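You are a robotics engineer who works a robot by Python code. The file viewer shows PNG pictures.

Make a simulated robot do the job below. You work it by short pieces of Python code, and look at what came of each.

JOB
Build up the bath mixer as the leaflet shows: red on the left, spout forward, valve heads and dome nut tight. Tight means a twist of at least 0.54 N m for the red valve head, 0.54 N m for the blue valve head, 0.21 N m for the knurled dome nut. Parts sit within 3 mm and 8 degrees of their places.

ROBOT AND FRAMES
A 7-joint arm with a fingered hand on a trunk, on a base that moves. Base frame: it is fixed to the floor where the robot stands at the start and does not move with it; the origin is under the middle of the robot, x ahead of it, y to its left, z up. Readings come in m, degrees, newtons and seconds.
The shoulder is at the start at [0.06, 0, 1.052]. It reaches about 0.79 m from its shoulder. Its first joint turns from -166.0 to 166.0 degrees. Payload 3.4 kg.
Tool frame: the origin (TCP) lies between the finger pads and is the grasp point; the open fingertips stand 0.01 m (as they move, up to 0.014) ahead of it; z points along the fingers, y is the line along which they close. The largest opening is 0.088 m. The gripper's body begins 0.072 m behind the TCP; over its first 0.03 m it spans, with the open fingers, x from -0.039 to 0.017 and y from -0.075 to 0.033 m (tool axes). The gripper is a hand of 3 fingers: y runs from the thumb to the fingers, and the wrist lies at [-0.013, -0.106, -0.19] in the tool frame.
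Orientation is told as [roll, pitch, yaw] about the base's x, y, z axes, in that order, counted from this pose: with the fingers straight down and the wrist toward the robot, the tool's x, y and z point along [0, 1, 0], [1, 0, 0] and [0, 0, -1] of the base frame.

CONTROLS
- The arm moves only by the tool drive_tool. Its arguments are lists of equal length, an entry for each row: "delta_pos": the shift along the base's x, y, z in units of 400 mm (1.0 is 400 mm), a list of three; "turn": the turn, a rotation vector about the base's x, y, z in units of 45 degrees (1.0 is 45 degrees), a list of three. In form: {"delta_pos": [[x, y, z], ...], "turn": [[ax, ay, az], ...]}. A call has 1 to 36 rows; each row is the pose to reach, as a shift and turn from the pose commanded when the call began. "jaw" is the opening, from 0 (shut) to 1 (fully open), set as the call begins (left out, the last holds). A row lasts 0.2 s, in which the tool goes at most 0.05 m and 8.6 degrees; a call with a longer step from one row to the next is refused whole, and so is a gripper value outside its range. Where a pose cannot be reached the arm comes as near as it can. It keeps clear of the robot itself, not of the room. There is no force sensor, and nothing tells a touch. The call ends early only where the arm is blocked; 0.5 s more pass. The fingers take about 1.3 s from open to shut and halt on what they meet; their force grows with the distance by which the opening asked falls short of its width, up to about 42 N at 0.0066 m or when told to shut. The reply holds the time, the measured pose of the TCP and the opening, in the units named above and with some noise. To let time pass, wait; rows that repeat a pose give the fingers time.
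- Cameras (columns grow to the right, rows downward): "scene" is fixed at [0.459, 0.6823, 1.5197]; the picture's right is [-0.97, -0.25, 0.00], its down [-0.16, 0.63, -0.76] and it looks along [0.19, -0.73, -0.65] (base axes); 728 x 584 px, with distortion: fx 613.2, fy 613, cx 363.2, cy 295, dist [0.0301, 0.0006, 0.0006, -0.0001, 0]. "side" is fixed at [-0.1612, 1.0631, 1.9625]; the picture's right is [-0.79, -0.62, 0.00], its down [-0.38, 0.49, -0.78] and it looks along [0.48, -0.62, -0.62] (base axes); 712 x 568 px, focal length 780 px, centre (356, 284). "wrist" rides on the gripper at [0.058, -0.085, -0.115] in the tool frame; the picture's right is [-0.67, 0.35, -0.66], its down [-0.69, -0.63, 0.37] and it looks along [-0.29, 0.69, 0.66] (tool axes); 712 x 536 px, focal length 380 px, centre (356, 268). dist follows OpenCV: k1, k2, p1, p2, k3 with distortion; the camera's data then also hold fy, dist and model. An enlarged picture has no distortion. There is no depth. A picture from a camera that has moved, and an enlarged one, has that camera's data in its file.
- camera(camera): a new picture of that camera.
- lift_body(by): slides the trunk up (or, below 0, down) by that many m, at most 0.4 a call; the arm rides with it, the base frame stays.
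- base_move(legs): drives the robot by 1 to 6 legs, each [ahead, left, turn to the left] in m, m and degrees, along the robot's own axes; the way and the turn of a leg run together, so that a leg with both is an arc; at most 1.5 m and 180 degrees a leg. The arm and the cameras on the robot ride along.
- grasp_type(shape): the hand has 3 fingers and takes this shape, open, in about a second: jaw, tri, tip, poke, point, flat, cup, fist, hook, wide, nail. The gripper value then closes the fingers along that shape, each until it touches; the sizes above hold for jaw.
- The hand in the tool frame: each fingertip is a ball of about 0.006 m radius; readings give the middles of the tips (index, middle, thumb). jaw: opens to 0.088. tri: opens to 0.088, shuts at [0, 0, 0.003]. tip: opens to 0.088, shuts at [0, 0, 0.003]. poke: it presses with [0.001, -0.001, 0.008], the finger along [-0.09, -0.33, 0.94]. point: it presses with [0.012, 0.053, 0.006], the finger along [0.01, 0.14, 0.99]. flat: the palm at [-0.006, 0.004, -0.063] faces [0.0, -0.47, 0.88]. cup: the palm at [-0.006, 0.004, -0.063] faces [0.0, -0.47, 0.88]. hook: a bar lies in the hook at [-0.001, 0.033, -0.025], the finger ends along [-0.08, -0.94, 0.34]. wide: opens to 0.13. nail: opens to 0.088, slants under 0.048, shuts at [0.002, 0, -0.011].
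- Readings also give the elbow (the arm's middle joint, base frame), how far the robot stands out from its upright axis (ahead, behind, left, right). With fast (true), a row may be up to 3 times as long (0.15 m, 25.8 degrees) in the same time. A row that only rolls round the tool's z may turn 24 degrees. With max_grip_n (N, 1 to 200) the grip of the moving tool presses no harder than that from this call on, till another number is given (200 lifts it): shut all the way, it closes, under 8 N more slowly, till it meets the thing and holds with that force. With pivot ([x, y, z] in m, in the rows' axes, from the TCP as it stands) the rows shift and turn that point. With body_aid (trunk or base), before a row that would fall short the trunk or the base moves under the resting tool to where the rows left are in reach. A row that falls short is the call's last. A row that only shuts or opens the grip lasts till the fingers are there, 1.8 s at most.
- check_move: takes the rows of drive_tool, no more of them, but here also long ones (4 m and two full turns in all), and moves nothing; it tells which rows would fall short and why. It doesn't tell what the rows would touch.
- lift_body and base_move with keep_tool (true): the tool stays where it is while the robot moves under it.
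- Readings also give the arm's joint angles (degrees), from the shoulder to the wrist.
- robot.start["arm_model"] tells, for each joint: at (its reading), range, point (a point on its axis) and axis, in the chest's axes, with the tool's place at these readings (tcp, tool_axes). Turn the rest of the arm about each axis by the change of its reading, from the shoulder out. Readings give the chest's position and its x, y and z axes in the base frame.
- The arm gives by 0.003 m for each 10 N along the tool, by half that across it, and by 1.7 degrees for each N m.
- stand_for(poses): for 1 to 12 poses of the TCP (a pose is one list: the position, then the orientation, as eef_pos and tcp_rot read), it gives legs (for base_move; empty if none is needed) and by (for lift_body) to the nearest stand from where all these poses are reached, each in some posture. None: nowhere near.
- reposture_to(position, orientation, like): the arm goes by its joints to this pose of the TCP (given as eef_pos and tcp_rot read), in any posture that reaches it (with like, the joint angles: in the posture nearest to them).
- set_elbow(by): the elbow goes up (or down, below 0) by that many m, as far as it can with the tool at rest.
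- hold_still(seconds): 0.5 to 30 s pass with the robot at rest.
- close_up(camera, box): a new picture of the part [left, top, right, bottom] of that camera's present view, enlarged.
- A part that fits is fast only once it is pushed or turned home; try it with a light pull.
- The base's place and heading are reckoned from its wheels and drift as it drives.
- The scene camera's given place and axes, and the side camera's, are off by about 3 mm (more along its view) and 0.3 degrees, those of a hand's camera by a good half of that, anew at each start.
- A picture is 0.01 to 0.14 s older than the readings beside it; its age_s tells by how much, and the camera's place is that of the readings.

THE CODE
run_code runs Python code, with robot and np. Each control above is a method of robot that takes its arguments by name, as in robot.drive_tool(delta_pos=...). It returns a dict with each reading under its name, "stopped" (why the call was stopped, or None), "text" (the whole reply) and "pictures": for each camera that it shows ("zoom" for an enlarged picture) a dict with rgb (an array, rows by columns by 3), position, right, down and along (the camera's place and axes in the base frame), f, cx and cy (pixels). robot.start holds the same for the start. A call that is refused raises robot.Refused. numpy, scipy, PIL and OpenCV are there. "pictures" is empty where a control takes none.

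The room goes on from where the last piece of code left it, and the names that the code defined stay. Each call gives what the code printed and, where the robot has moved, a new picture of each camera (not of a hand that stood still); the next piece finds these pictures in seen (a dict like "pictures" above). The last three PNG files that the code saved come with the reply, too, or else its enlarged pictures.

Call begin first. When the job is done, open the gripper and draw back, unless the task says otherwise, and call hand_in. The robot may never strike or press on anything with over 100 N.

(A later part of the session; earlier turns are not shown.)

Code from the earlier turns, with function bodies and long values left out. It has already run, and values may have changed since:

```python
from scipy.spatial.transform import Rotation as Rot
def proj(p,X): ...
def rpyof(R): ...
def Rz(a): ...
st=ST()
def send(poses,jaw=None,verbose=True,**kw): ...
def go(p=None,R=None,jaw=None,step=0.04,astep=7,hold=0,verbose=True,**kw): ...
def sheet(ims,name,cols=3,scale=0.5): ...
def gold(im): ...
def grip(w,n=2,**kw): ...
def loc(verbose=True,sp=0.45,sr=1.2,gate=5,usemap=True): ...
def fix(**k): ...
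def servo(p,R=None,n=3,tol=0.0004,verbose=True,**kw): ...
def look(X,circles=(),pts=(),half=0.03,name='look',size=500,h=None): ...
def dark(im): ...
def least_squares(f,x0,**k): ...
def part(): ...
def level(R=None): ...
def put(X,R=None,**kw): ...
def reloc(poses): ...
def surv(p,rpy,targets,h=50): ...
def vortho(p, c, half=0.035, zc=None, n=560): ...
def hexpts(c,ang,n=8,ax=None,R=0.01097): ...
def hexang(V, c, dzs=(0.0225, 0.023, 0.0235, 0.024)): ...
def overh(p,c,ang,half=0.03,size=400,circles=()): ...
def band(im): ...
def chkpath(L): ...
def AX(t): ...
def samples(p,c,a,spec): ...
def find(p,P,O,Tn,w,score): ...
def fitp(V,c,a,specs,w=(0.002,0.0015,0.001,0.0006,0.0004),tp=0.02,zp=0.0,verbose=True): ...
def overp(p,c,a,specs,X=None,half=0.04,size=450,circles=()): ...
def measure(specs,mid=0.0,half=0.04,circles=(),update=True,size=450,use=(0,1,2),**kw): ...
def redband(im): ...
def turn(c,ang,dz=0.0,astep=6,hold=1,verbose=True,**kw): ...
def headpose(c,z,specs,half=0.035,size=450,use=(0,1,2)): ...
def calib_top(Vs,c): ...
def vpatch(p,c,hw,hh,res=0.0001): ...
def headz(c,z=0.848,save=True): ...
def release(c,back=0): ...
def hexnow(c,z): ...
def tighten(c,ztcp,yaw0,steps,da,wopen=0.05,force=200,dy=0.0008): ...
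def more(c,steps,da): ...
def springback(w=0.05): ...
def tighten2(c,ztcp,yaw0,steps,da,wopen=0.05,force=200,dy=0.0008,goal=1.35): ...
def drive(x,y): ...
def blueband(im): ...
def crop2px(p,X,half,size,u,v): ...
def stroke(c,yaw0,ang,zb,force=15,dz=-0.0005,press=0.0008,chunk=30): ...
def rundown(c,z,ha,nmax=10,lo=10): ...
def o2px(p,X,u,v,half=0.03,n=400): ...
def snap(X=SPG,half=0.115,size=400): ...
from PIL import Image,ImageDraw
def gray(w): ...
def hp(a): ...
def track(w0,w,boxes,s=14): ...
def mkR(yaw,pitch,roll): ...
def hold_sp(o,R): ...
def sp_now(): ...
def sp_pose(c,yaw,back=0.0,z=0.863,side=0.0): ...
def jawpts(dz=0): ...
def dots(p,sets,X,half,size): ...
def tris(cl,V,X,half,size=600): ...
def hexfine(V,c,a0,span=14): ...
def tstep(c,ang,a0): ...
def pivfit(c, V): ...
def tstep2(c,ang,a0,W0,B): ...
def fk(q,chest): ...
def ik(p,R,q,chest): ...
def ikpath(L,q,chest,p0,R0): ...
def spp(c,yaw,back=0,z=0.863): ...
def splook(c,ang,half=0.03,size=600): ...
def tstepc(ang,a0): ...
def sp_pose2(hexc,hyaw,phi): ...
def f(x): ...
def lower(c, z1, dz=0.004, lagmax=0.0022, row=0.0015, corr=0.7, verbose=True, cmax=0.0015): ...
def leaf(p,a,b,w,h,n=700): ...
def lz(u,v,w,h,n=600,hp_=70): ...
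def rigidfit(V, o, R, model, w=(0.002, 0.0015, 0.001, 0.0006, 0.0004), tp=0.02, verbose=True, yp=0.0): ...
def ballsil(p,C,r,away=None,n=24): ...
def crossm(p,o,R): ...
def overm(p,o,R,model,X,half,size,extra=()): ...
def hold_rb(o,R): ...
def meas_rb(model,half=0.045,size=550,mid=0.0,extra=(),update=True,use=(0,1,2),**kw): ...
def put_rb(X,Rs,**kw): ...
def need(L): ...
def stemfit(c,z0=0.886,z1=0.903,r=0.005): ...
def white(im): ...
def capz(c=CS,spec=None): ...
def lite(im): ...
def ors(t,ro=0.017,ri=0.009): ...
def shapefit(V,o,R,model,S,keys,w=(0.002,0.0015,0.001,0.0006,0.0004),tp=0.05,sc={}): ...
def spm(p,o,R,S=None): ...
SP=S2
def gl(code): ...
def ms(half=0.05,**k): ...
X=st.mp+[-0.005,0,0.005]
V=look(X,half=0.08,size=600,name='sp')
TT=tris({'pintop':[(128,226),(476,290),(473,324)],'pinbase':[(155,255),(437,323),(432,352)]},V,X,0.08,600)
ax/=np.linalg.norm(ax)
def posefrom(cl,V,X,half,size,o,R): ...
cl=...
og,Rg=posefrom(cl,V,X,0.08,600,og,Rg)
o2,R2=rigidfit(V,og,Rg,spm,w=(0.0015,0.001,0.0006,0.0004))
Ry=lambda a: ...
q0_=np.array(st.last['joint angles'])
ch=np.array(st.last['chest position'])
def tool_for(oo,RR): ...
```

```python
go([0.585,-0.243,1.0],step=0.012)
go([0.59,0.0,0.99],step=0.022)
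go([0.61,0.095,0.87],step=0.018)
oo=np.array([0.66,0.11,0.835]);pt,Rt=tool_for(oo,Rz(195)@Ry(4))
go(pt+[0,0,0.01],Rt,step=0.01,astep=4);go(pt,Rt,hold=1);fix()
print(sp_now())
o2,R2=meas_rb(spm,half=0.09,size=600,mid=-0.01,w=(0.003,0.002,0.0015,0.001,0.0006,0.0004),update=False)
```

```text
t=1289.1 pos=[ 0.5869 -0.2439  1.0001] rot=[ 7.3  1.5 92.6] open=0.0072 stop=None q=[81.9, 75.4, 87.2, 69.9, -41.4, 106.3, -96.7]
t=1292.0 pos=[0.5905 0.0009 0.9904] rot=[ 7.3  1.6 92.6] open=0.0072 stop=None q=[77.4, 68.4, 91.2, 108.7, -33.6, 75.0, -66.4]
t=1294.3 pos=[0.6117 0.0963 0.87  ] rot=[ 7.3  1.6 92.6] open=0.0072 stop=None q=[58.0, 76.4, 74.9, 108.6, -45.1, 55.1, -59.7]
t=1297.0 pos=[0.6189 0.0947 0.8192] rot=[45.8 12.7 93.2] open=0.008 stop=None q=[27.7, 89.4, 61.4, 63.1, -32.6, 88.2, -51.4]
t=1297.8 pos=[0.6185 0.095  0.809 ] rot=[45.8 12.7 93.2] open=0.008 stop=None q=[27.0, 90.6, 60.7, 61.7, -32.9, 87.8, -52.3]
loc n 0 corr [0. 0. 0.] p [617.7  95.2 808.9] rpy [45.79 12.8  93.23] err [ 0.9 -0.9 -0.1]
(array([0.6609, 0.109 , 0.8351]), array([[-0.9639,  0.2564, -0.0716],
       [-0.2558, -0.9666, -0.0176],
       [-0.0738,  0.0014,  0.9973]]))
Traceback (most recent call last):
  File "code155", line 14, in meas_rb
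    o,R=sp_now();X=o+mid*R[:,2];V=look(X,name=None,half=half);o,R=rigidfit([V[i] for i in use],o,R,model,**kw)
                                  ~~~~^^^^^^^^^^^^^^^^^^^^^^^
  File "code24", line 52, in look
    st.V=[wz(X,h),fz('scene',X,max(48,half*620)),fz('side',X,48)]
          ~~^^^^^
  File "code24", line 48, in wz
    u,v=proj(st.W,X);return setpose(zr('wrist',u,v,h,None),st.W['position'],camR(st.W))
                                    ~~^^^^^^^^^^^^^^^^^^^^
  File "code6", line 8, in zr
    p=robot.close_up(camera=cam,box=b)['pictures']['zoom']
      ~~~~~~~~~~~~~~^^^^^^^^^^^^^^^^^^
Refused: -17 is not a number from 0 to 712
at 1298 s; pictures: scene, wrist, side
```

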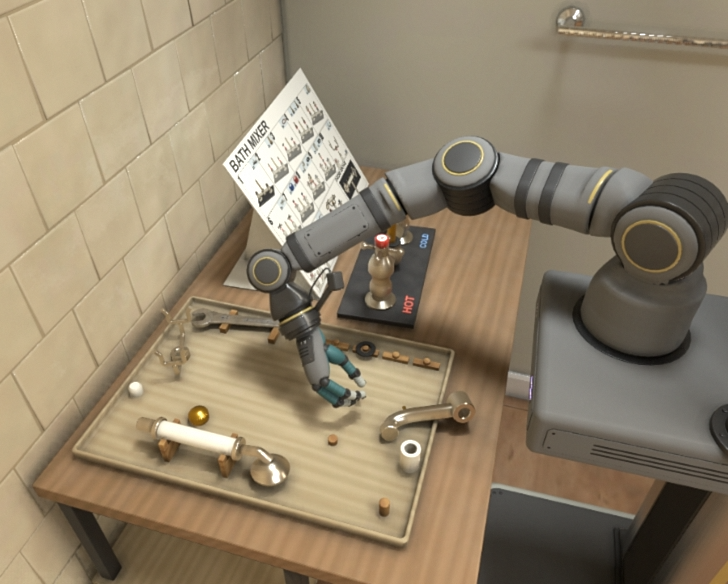

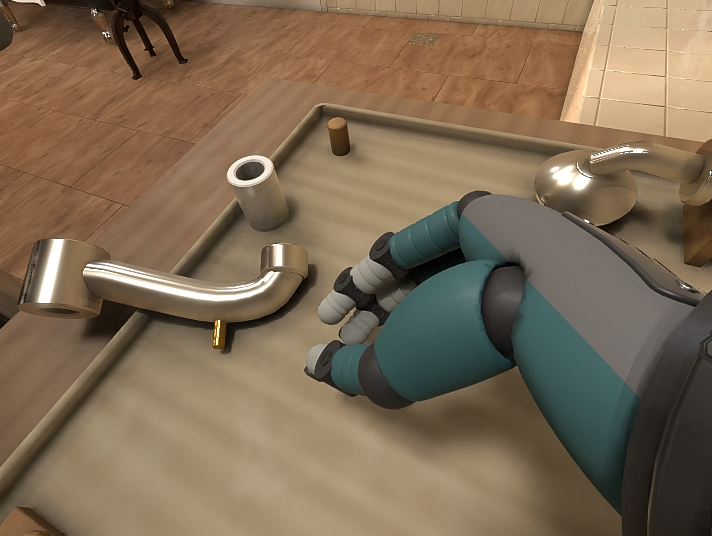

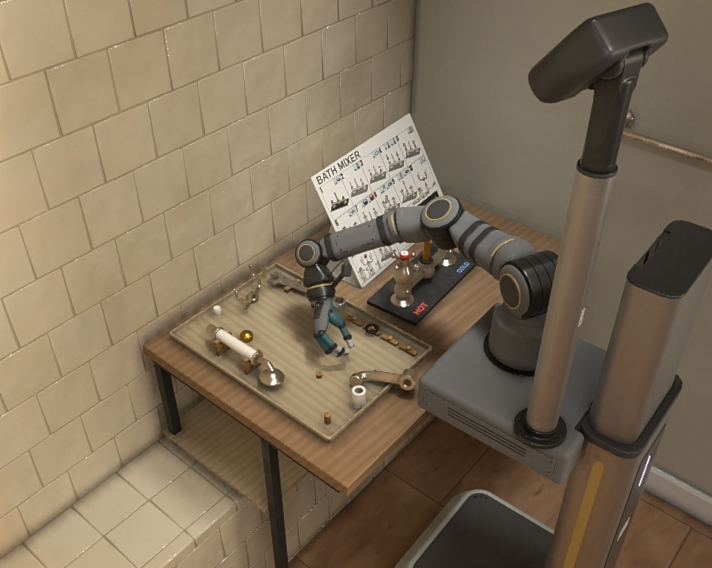

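```python
L=[([0.62,0.09,0.90],[20,5,90]),([0.58,0.06,0.92],[0,0,88])]
need(L)
go(*L[0],step=0.02);go(*L[1],step=0.02,hold=1);fix()
X=np.array([0.505,0.115,0.78])
V=look(X,half=0.08,size=600,name='sp')
```

```text
t=1299.3 pos=[0.6184 0.0914 0.9015] rot=[20.2  4.9 90.2] open=0.0081 stop=None q=[50.2, 73.3, 74.1, 96.0, -35.3, 68.5, -55.1]
t=1300.7 pos=[0.5807 0.0598 0.9215] rot=[ 0.3 -0.1 88.1] open=0.0081 stop=None q=[77.2, 70.3, 83.6, 124.2, -43.5, 50.5, -60.3]
loc n 0 corr [0. 0. 0.] p [579.   59.3 920.7] rpy [ 0.24 -0.09 88.06] err [-1.  -0.7  0.7]
at 1301 s; pictures: scene, wrist, side, sp.png
```

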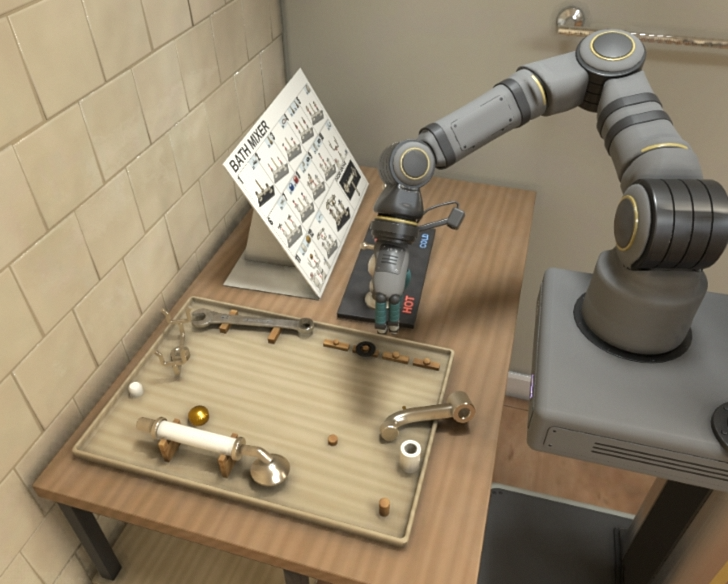

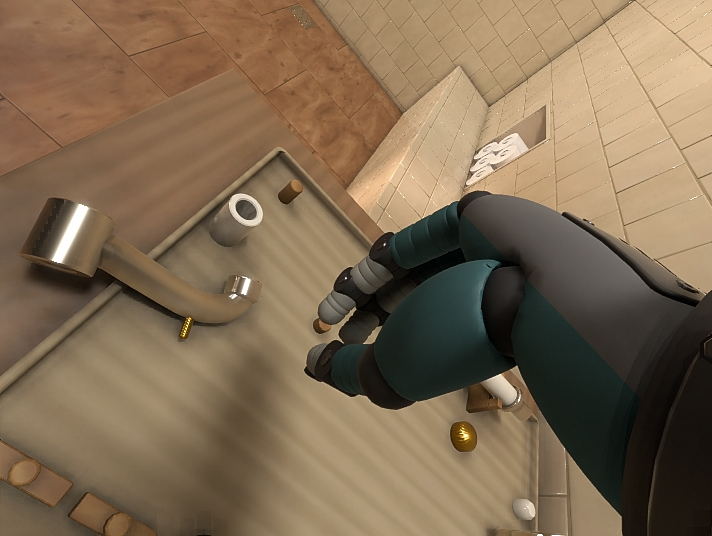

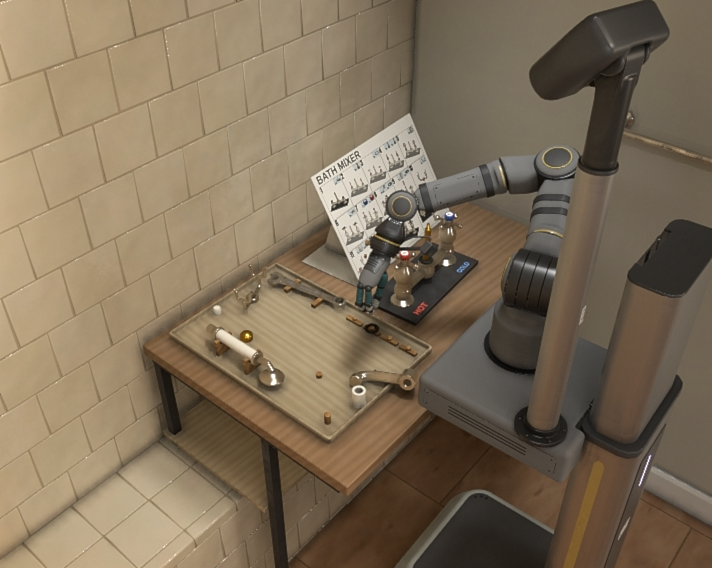

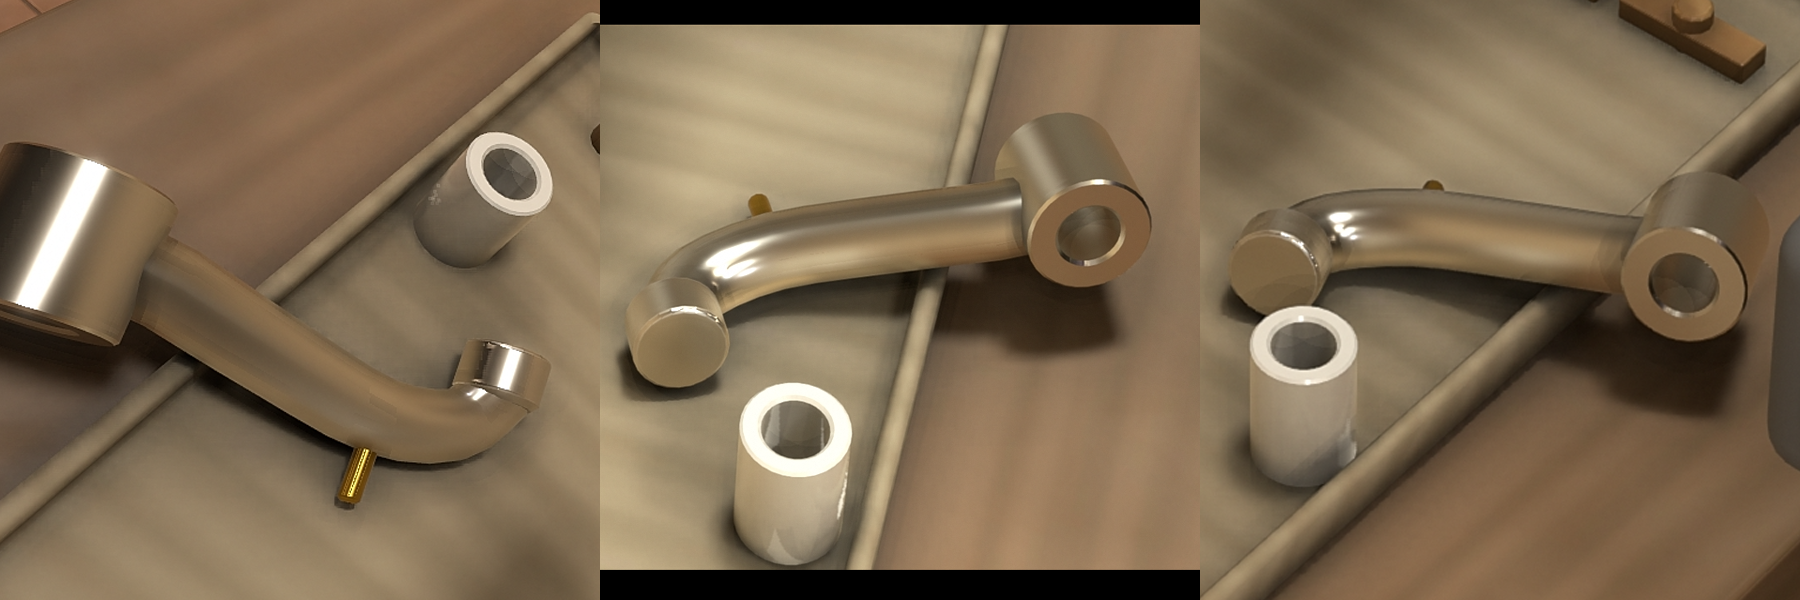

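```python
cl=[((80,0,19.3),[(345,502),(158,199),(232,185)]),((112,0,-34),[(508,345),(82,347),(74,270)]),((0,0,-34),[None,(490,235),(484,284)]),((0,0,0),[(40,322),None,None])]
Rg=np.array([[0.97,0.25,-0.1],[0,0,1],[0.25,-0.97,0]]).T
Rg[:,0]/=np.linalg.norm(Rg[:,0]);Rg[:,2]/=np.linalg.norm(Rg[:,2]);Rg[:,1]=np.cross(Rg[:,2],Rg[:,0]);Rg=Rot.from_matrix(Rg).as_matrix()
og,Rg=posefrom(cl,V,X,0.08,600,np.array([0.46,0.08,0.795]),Rg)
print(og,Rg)
def spm2(p,o,R,S=None):
    S=S or SP;a=R[:,2];e=R[:,0];up=(p['position']-o)@a>0
    h1,h2=(0,-S['H']*1e-3) if up else (-S['H']*1e-3,0);sg=1 if up else -1
    out=[samples(p,o,a,('rim',h1-sg*0.0008,S['rh']*1e-3,'far',None)),samples(p,o,a,('rim',h1,S['rb']*1e-3,'near',None))]
    P,O,Tn,m,sc=samples(p,o,a,('cyl',-0.03,-0.004,S['rh']*1e-3,None));m=m&(((P-o)@e)<0.008);out.append((P,O,Tn,m,sc))
    P,O,Tn,m,sc=samples(p,o,a,('rim',h2+sg*0.0008,S['rh']*1e-3,'near',None));m=m&(((P-o)@e)<0.008);out.append((P,O,Tn,m,sc))
    t=e+S['sl']*a;t=t/np.linalg.norm(t)
    out.append(samples(p,o+S['tz0']*1e-3*a,t,('cyl',0.024,0.045,S['rt']*1e-3,None)))
    out.append(samples(p,o+S['tz0']*1e-3*a,t,('cyl',0.047,0.066,S['rt']*1e-3,None)))
    out.append(samples(p,o+S['pd']*1e-3*e,a,('cyl',S['pz']*1e-3-0.009,S['pz']*1e-3-0.002,0.003,gold)))
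    out.append(ballsil(p,o+S['pd']*1e-3*e+(S['pz']*1e-3-0.0025)*a,0.003,a))
    out.append(samples(p,o+S['nd']*1e-3*e,a,('cyl',-0.032,-0.024,S['rn']*1e-3,None)))
    return out
o2,R2=rigidfit(V,og,Rg,spm2,w=(0.002,0.0015,0.001,0.0006,0.0004))
print(R2)
sheet([overm(p,o2,R2,spm2,X,0.08,600) for p in V],'sp',3,1)
for d in (0,20,40,50,60,70): print(d,np.round(o2+R2@[d*1e-3,0,(SP['tz0']+SP['sl']*d)*1e-3],4))
```

```text
[ 1.7 -0.6 -0.1 -0.   0.7  0.4  1.2  1.6 -0.1 -0.1 -0.   0.8  0.  -0.4  0.2  0.  -1.2 -0.3]
[0.4716 0.0667 0.7905] [[ 0.8851  0.2744  0.3758]
 [ 0.433  -0.1898 -0.8812]
 [-0.1705  0.9427 -0.2868]]
rigid [471.45  66.46 789.98] ypr [ 25.24  10.68 107.05] n 488 med 0.13
[[ 0.8889  0.2853  0.3585]
 [ 0.419  -0.1896 -0.888 ]
 [-0.1853  0.9395 -0.2881]]
0 [0.4632 0.0869 0.7966]
20 [0.4827 0.0909 0.7915]
40 [0.5022 0.095  0.7864]
50 [0.512  0.097  0.7838]
60 [0.5218 0.0991 0.7813]
70 [0.5315 0.1011 0.7787]
at 1301 s; pictures: sp.png
```

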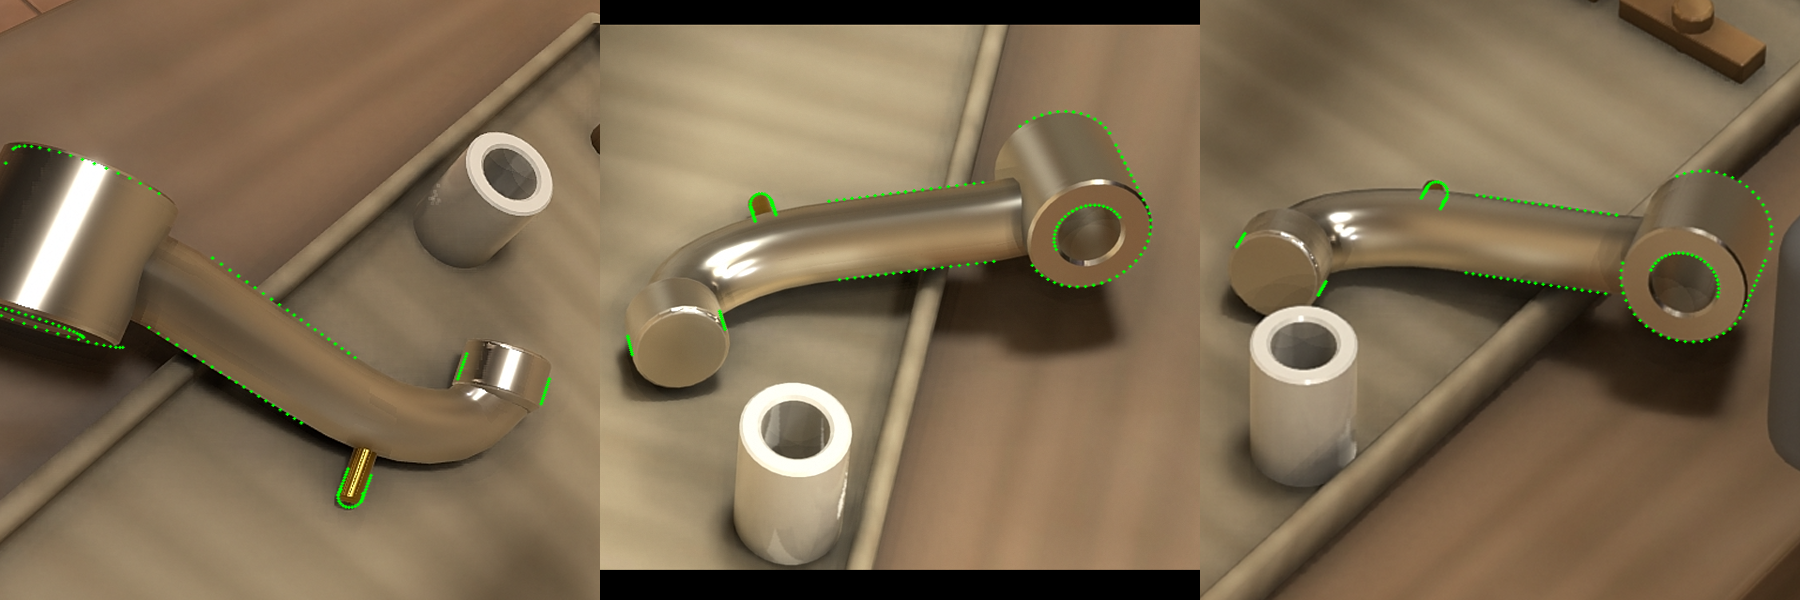

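```python
SPO=(o2.copy(),R2.copy())
def tubegrasp(oo,RR,d,lam=0.0,side=1,dz=0.0018,lean=0.0):
    # side=+1: tool +x toward the hub.  lam: hand leans to the thumb's side
    C=oo+RR@[d,0,SP['tz0']*1e-3+SP['sl']*d];t=RR@[1,0,SP['sl']];t/=np.linalg.norm(t)
    x=-side*t;z=np.array([0,0,-1.]);z-=x*(z@x);z/=np.linalg.norm(z);y=np.cross(z,x)
    Rt=np.stack([x,y,z],1)@Rot.from_euler('x',-lam,degrees=True).as_matrix()@Rot.from_euler('y',lean,degrees=True).as_matrix()
    return C-Rt[:,2]*dz,Rt
pg,Rg=tubegrasp(o2,R2,0.058)
print(pg,rpyof(Rg),pg+Rg@[-0.013,-0.106,-0.19])
p25,R25=tubegrasp(o2,R2,0.058,25);print(p25+R25@[-0.013,-0.106,-0.19])
L=[(pg-Rg[:,2]*0.04,Rg),(pg,Rg)]
need(L)
grip(0.032,n=1,max_grip_n=5)
go(pg-Rg[:,2]*0.035,Rg,step=0.02,hold=1);fix()
X=pg.copy();V=look(X,half=0.06,name=None)
o2,R2=rigidfit(V,o2,R2,spm2)
pg,Rg=tubegrasp(o2,R2,0.058)
sheet([overm(p,o2,R2,spm2,X,0.06,600,[np.array([pg+Rg@t for t in st.last['fingertips']])]) for p in V],'sp',3,1)
```

```text
[0.5203 0.0988 0.7835] [ 14.3667   0.     101.7617] [0.6003 0.0072 0.9644]
[ 0.5996 -0.0656  0.9036]
t=1303.6 pos=[0.5305 0.1019 0.8191] rot=[ 14.2  -0.1 101.7] open=0.0314 stop=None q=[58.4, 79.5, 66.5, 116.4, -46.1, 54.2, -64.9]
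loc n 0 corr [0. 0. 0.] p [530.7 101.2 818.3] rpy [ 14.18  -0.06 101.73] err [1.9 0.7 0.9]
rigid [471.74  66.38 790.1 ] ypr [ 25.66  10.21 106.64] n 468 med 0.13
at 1304 s; pictures: scene, wrist, side, sp.png
```

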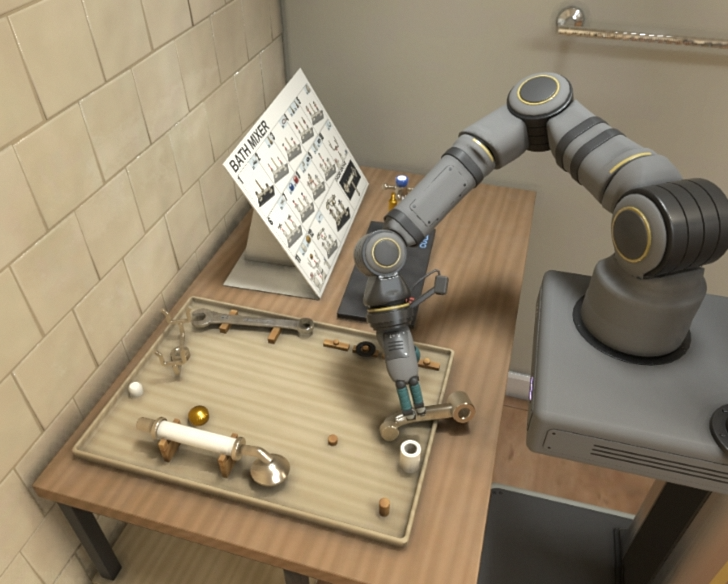

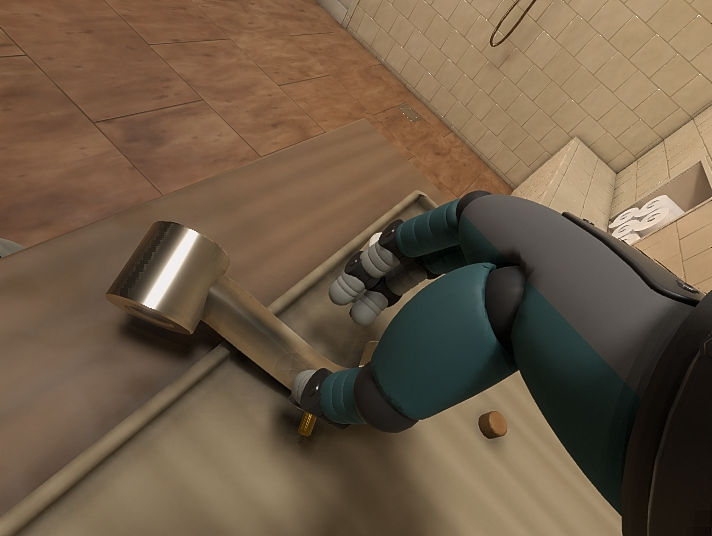

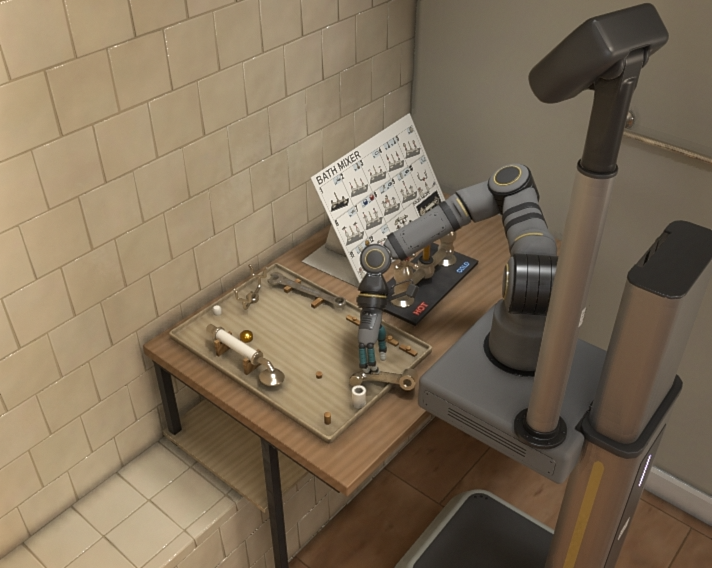

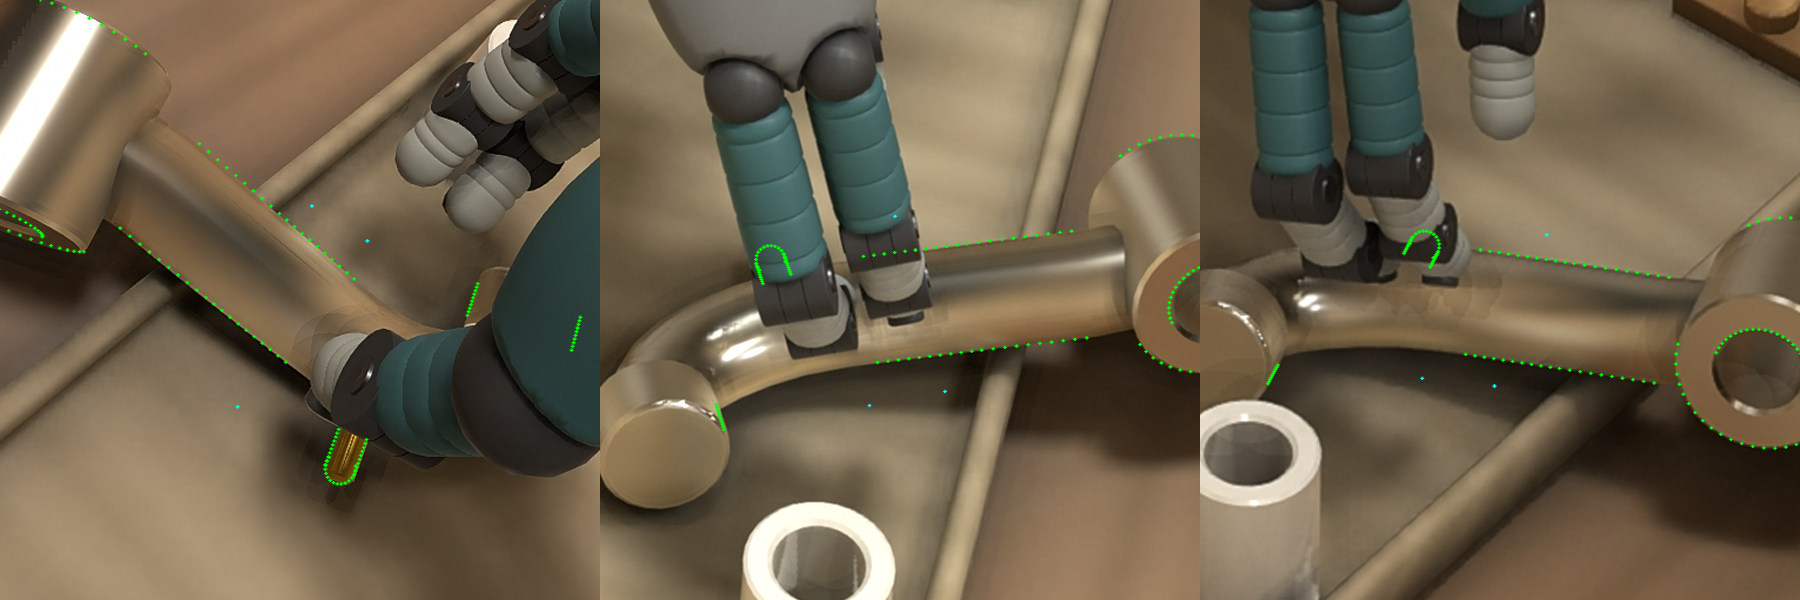

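```python
go(pg-Rg[:,2]*0.012,Rg,step=0.008,verbose=False);servo(pg,Rg,step=0.005)
hold_rb(o2,R2)
def inhand(model=None,half=0.06,w=(0.0015,0.001,0.0006,0.0004),show=True,d=0.058):
    model=model or spm2
    oo,RR=sp_now();X=oo+RR@[0.045,0,-0.012];V=look(X,half=half,name=None)
    oo,RR=rigidfit(V,oo,RR,model,w=w,tp=0.05,yp=0.05,verbose=False);hold_rb(oo,RR)
    C=st.so+st.sR@[d,0,SP['tz0']*1e-3+SP['sl']*d];t=st.sR@[1,0,SP['sl']];t/=np.linalg.norm(t);a=st.sR[:,2]
    print('t %.1f'%st.last['time_s'],'o',np.round(oo*1e3,1),'ypr',np.round(Rot.from_matrix(RR).as_euler('ZYX',degrees=True),1),'| C',np.round(C*1e3,1),'nose-down %.1f side %.1f roll %.1f'%(np.degrees(np.arcsin(t[2])),np.degrees(np.arcsin(t[1])),np.degrees(np.arctan2(a[1],-a[2]))),'tips',np.round(np.array(st.last['fingertips'])[:,1:].ravel()*1e3,1))
    if show: sheet([overm(p,oo,RR,model,X,half,600) for p in V],'sp',3,1)
    return oo,RR
inhand()
r=grip(0.011,n=3,max_grip_n=5);loc(verbose=False);inhand()
r=send([(st.p,st.R)],verbose=False,max_grip_n=15);loc(verbose=False);inhand()
go(st.p+[0,0,0.005],step=0.003,hold=1,verbose=False);loc(verbose=False);inhand()
```

```text
servo 2 [519.5  99.8 783.5] [ 14.18   0.06 102.23] open 0.0316 q [57.1, 82.1, 61.3, 115.8, -49.0, 50.6, -66.8]
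t 1307.0 o [471.5  66.5 790.2] ypr [ 25.5  10.5 106.8] | C [-0.4 -0.9  1.2] nose-down -0.1 side -0.2 roll -104.0 tips [ 20.6   3.9  22.7   2.8 -23.6   2.8]
t 1308.3 o [470.9  67.8 790. ] ypr [ 23.5   9.9 105.2] | C [-0.7 -1.3  0.5] nose-down -1.0 side -2.2 roll -102.7 tips [ 12.3   2.9  12.1   2.1 -16.    1.8]
t 1309.6 o [471.   68.  789.8] ypr [ 24.   9. 104.] | C [-0.8 -0.9  0.3] nose-down -2.1 side -1.8 roll -101.4 tips [ 11.6   3.   12.1   2.1 -14.8   2.4]
t 1311.5 o [470.7  67.4 794.3] ypr [ 23.7   8.  104. ] | C [-0.5 -0.7  0.6] nose-down -3.1 side -1.9 roll -101.4 tips [ 11.6   3.   12.1   2.1 -14.8   2.4]
at 1311 s; pictures: scene, wrist, side, sp.png
```

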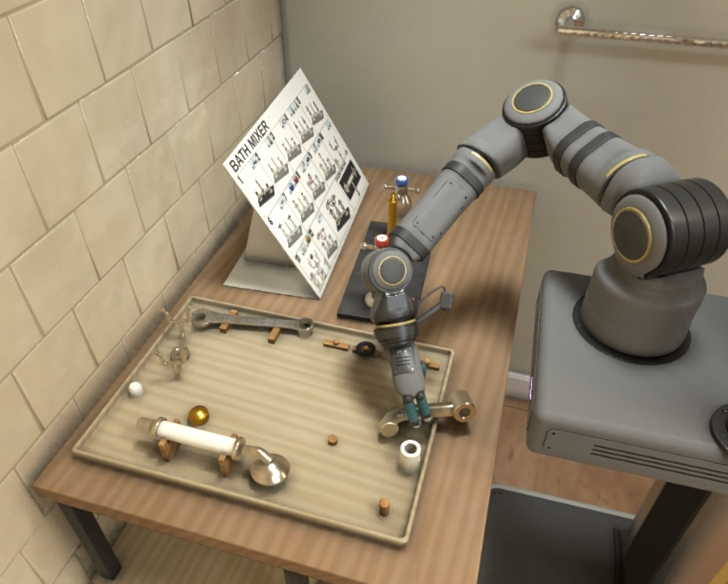

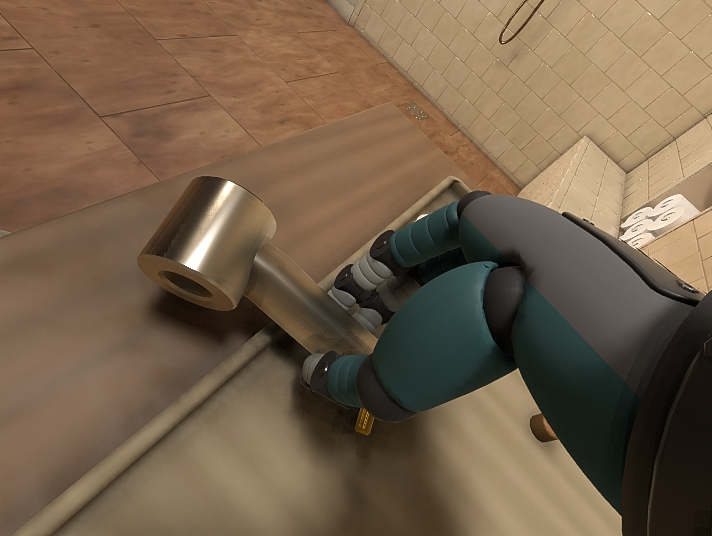

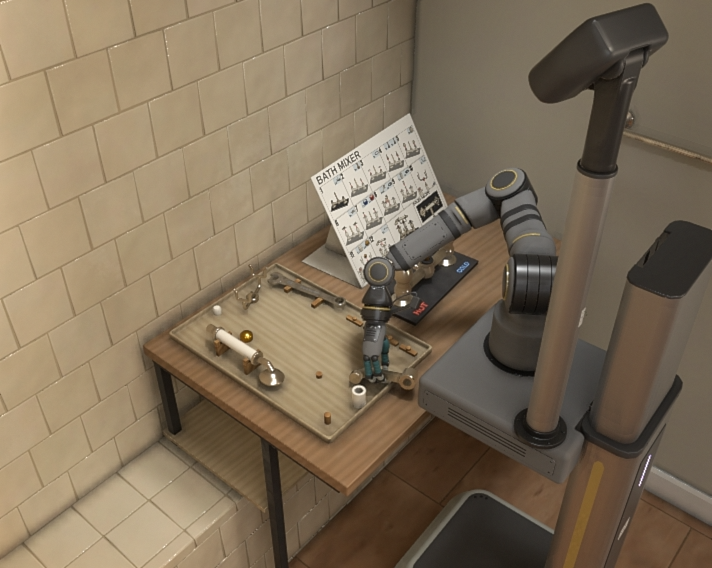

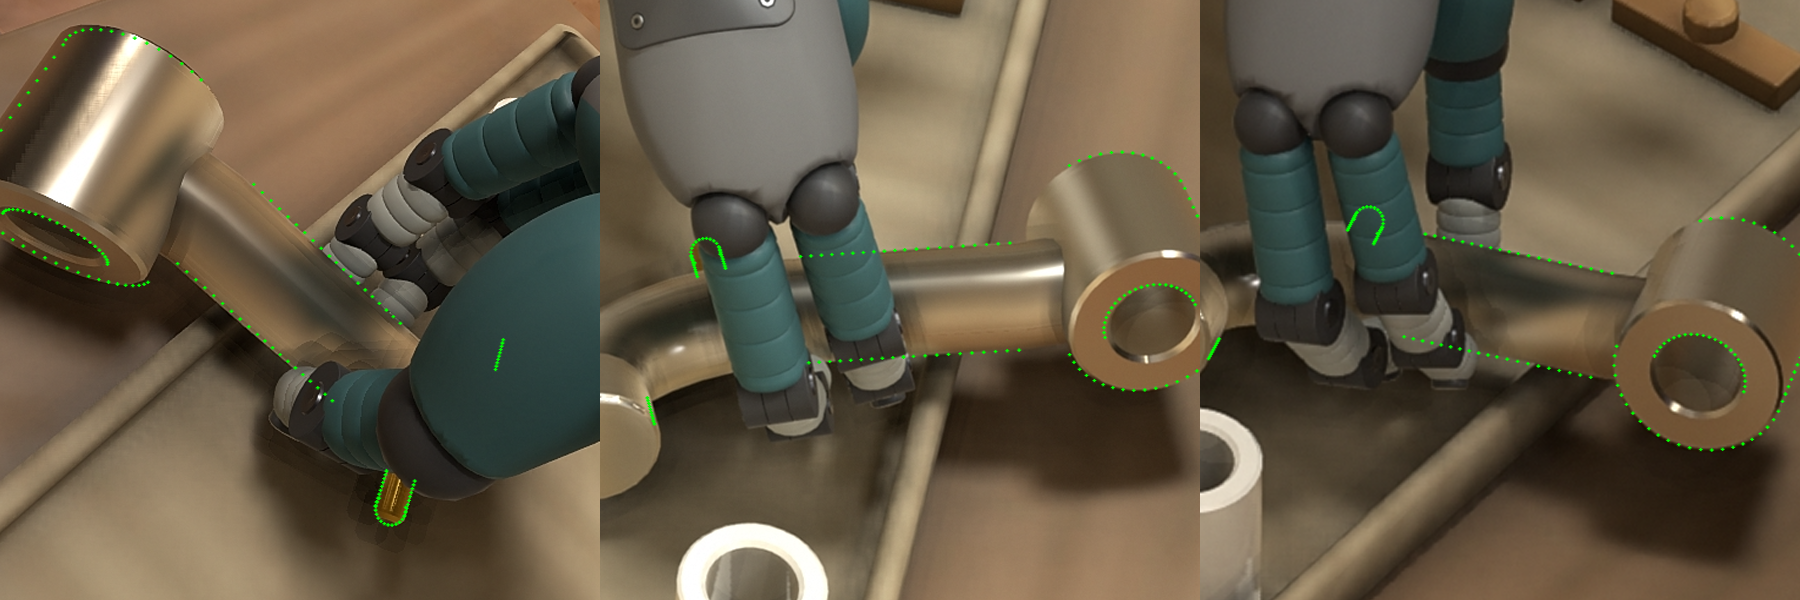

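```python
for i in range(2):
    r=send([(st.p,st.R)]*5,verbose=False);loc(verbose=False);inhand()
```

```text
t 1312.5 o [470.8  67.5 794.2] ypr [ 23.7   8.1 104.2] | C [-0.7 -0.7  0.8] nose-down -2.9 side -2.0 roll -101.6 tips [ 11.6   3.   12.1   2.1 -14.8   2.4]
t 1313.6 o [470.7  67.5 794.2] ypr [ 23.7   8.2 104.3] | C [-0.6 -0.6  0.8] nose-down -2.9 side -1.9 roll -101.8 tips [ 11.6   3.   12.1   2.1 -14.8   2.4]
at 1314 s; pictures: scene, wrist, side, sp.png
```

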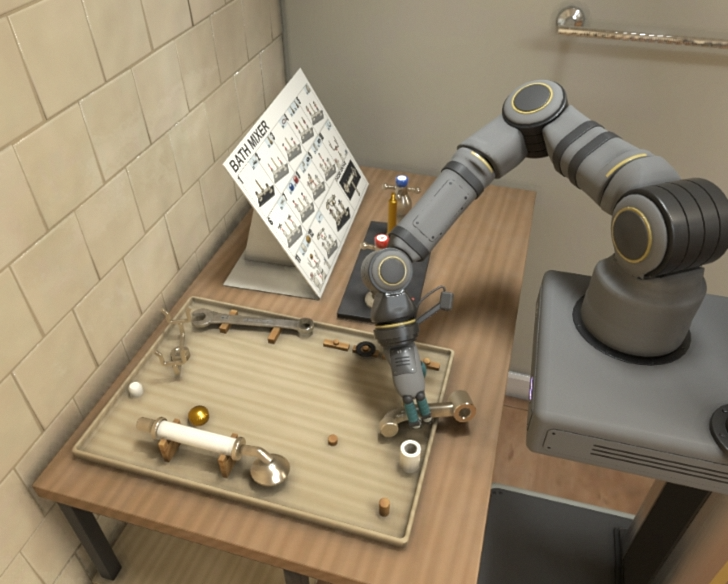

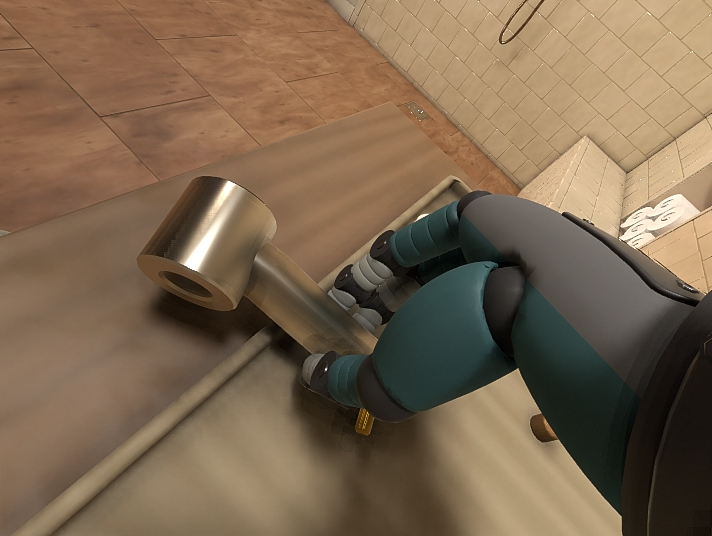

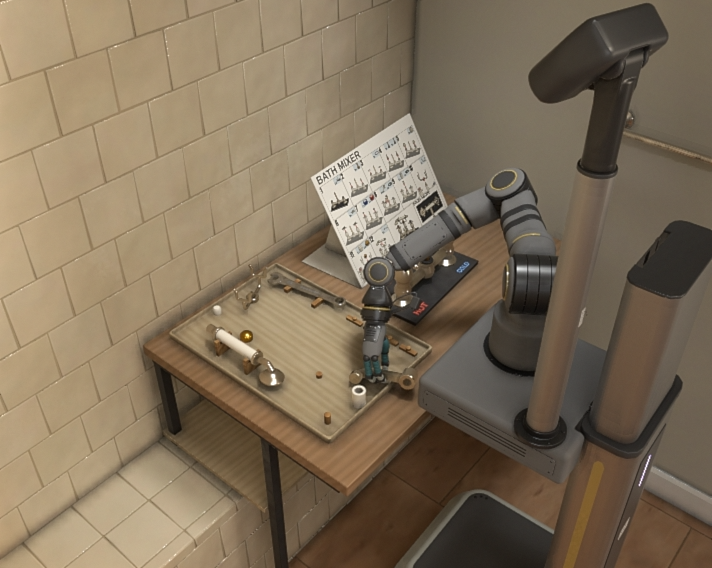

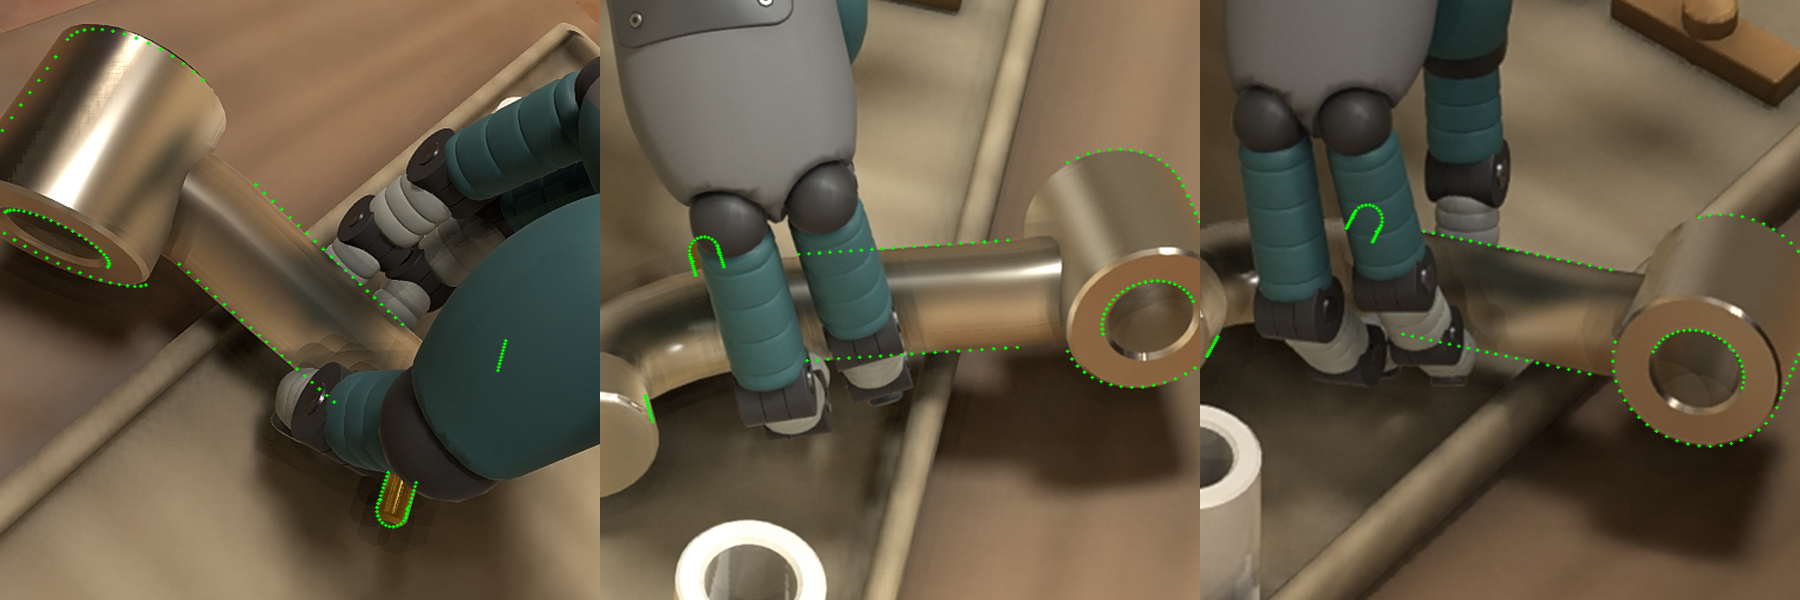

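```python
Rx=lambda a:Rot.from_euler('x',a,degrees=True).as_matrix()
def oc(C,RR,d=0.058): return np.array(C)-RR@[d,0,SP['tz0']*1e-3+SP['sl']*d]
def spts():
    P=[]
    for ang in np.radians(np.arange(0,360,15)):
        c_,s_=np.cos(ang),np.sin(ang)
        P+=[[0.017*c_,0.017*s_,0],[0.017*c_,0.017*s_,-0.034],[0.112+0.0127*c_,0.0127*s_,-0.034],[0.112+0.0127*c_,0.0127*s_,-0.021],[0.08+0.003*c_,0.003*s_,0.0193],[0.075,0.0105*c_,-0.005+0.0105*s_],[0.095,0.0105*c_,-0.007+0.0105*s_]]
    return np.array(P)
SPP=spts()
q0_=np.array(st.last['joint angles']);ch=np.array(st.last['chest position'])
for H in (-40,-65,-90,-120):
    RL=Rz(H)@Ry(2.2)@Rx(90);ol=oc([0.63,0.08,0.7793],RL)
    pg,Rg=tubegrasp(ol,RL,0.058,15);so_=Rg.T@(ol-pg);sR_=Rg.T@RL
    path=[]
    for rl in (90,60,30,5):
        RR=Rz(H)@Rx(rl);oo=oc([0.63,0.08,0.795],RR);Rt=RR@sR_.T;path.append((oo-Rt@so_,Rt))
    print(H,'lowest',(ol+SPP@RL.T)[:,2].min(),'wrist end',np.round(path[-1][0]+path[-1][1]@[-0.013,-0.106,-0.19],3),'cam',np.round(path[-1][0]+path[-1][1]@[0.058,-0.085,-0.115],3),chkpath([(pg,Rg)]+path)[1][:150])
    ikpath([(pg,Rg)]+path[2:],q0_,ch,st.p,st.R)
Image.fromarray(np.zeros((8,8,3),np.uint8)).save('x.png')
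```

```text
-40 lowest 0.764536419270859 wrist end [0.704 0.204 0.96 ] cam [0.618 0.196 0.899] every row is in reach
[0.63  0.08  0.781] [ 50.  61.  37. 131. -36. -29. -35.] e 0.0000 elbow [ 0.44 -0.17  1.2 ]
[0.631 0.081 0.796] [-40.  51. -24. 100.   9.  34. -26.] e 0.0000 elbow [0.44 0.13 1.24]
[0.631 0.081 0.796] [-42.  71. -27.  72.   3.  67. -20.] e 0.0000 elbow [0.46 0.16 1.16]
-65 lowest 0.764536419270859 wrist end [0.749 0.162 0.96 ] cam [0.668 0.19  0.899] every row is in reach
[0.63  0.08  0.781] [ 31.  56.  31. 137.  -3. -55. -31.] e 0.0000 elbow [ 0.47 -0.1   1.22]
[0.631 0.081 0.796] [-56.  66. -50.  95.  46.  51. -28.] e 0.0000 elbow [0.43 0.19 1.18]
[0.631 0.081 0.796] [-44.  84. -50.  60.  35.  84. -18.] e 0.0000 elbow [0.47 0.16 1.1 ]
-90 lowest 0.764536419270859 wrist end [0.773 0.104 0.96 ] cam [0.711 0.163 0.899] every row is in reach
[0.63  0.08  0.781] [ 15.  57.  32. 135.  30. -70. -22.] e 0.0000 elbow [ 0.5  -0.04  1.22]
[0.631 0.08  0.796] [  18.   62.   42.   92.  125.  -61. -125.] e 0.0000 elbow [ 0.5  -0.05  1.2 ]
[0.632 0.08  0.796] [   9.   82.   42.   56.  136.  -92. -145.] e 0.0001 elbow [ 0.53 -0.02  1.11]
-120 lowest 0.764536419270859 wrist end [0.765 0.029 0.96 ] cam [0.742 0.111 0.899] every row is in reach
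[0.63  0.08  0.781] [ -0.  59.  32. 122.  67. -75. -14.] e 0.0000 elbow [0.5  0.02 1.21]
[0.631 0.079 0.796] [ 28.  67.  50.  93. 123. -65. -99.] e 0.0001 elbow [ 0.5  -0.09  1.18]
[0.632 0.079 0.796] [  25.   84.   52.   64.  137.  -87. -121.] e 0.0000 elbow [ 0.51 -0.08  1.1 ]
at 1314 s; pictures: scene, wrist, side, x.png
```

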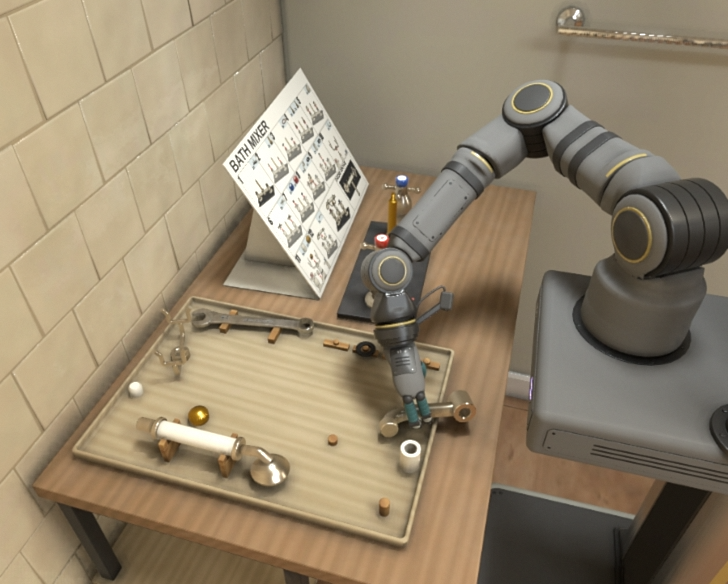

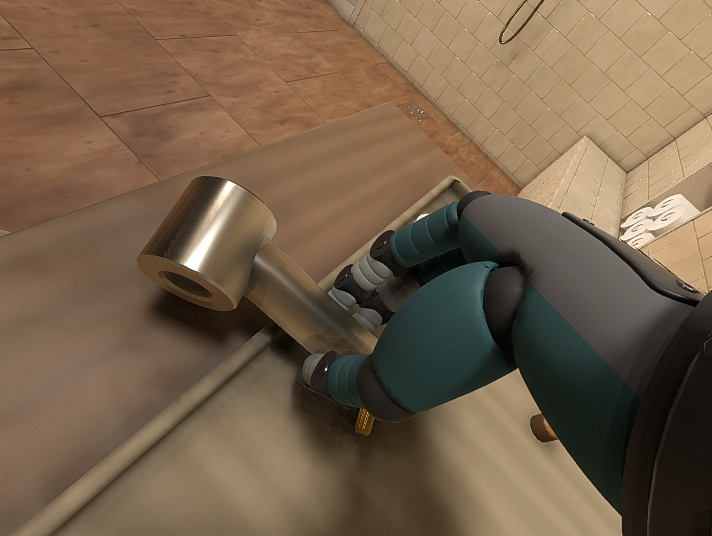

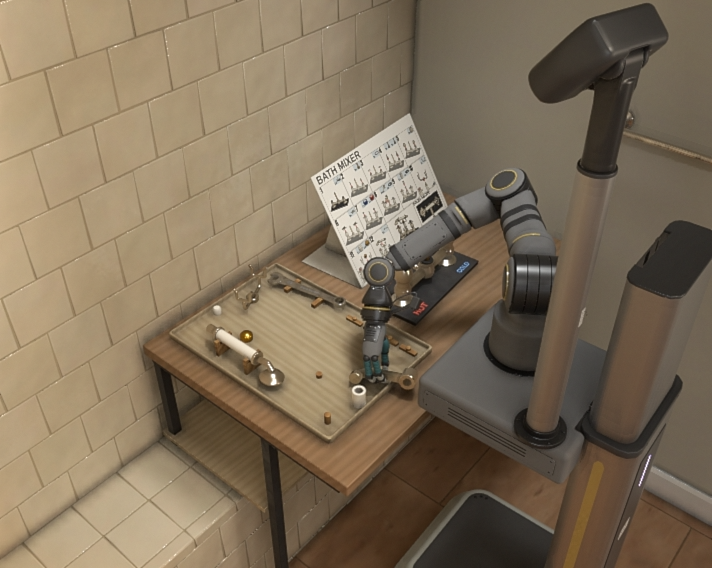

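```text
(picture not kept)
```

```python
RL=Rz(10)@Ry(2.2)@Rx(92)
def putC(C,RR,servo_=False,**k):
    pt,Rt=tool_for(oc(C,RR),RR)
    if servo_: servo(pt,Rt,**k)
    else: go(pt,Rt,verbose=False,**k)
pt,Rt=tool_for(oc([0.585,0.115,0.782],RL),RL);print(pt,rpyof(Rt))
need([(st.p+[0,0,0.02],st.R),(pt+[0,0,0.02],Rt),(pt,Rt)])
go(st.p+[0.005,0,0.02],step=0.007,verbose=False)
putC([0.585,0.112,0.802],RL,step=0.012,astep=4)
putC([0.585,0.115,0.786],RL,step=0.006,hold=1);fix()
oo,RR=inhand(w=(0.002,0.0015,0.001,0.0006,0.0004));print('lowest',(oo+SPP@RR.T)[:,2].min())
```

```text
[0.5845 0.1158 0.7827] [ 5.9043 10.9427 88.8038]
loc n 0 corr [0. 0. 0.] p [584.9 116.1 788. ] rpy [ 5.91 11.15 89.01] err [0.4 0.3 1.3]
t 1317.6 o [529.4  94.1 790.4] ypr [12.   2.6 90.8] | C [ 0.6 -1.2  0.3] nose-down -3.2 side -0.2 roll -100.6 tips [ 10.7   3.   12.2   3.1 -16.3   1.9]
lowest 0.773069992710262
at 1318 s; pictures: scene, wrist, side, sp.png
```

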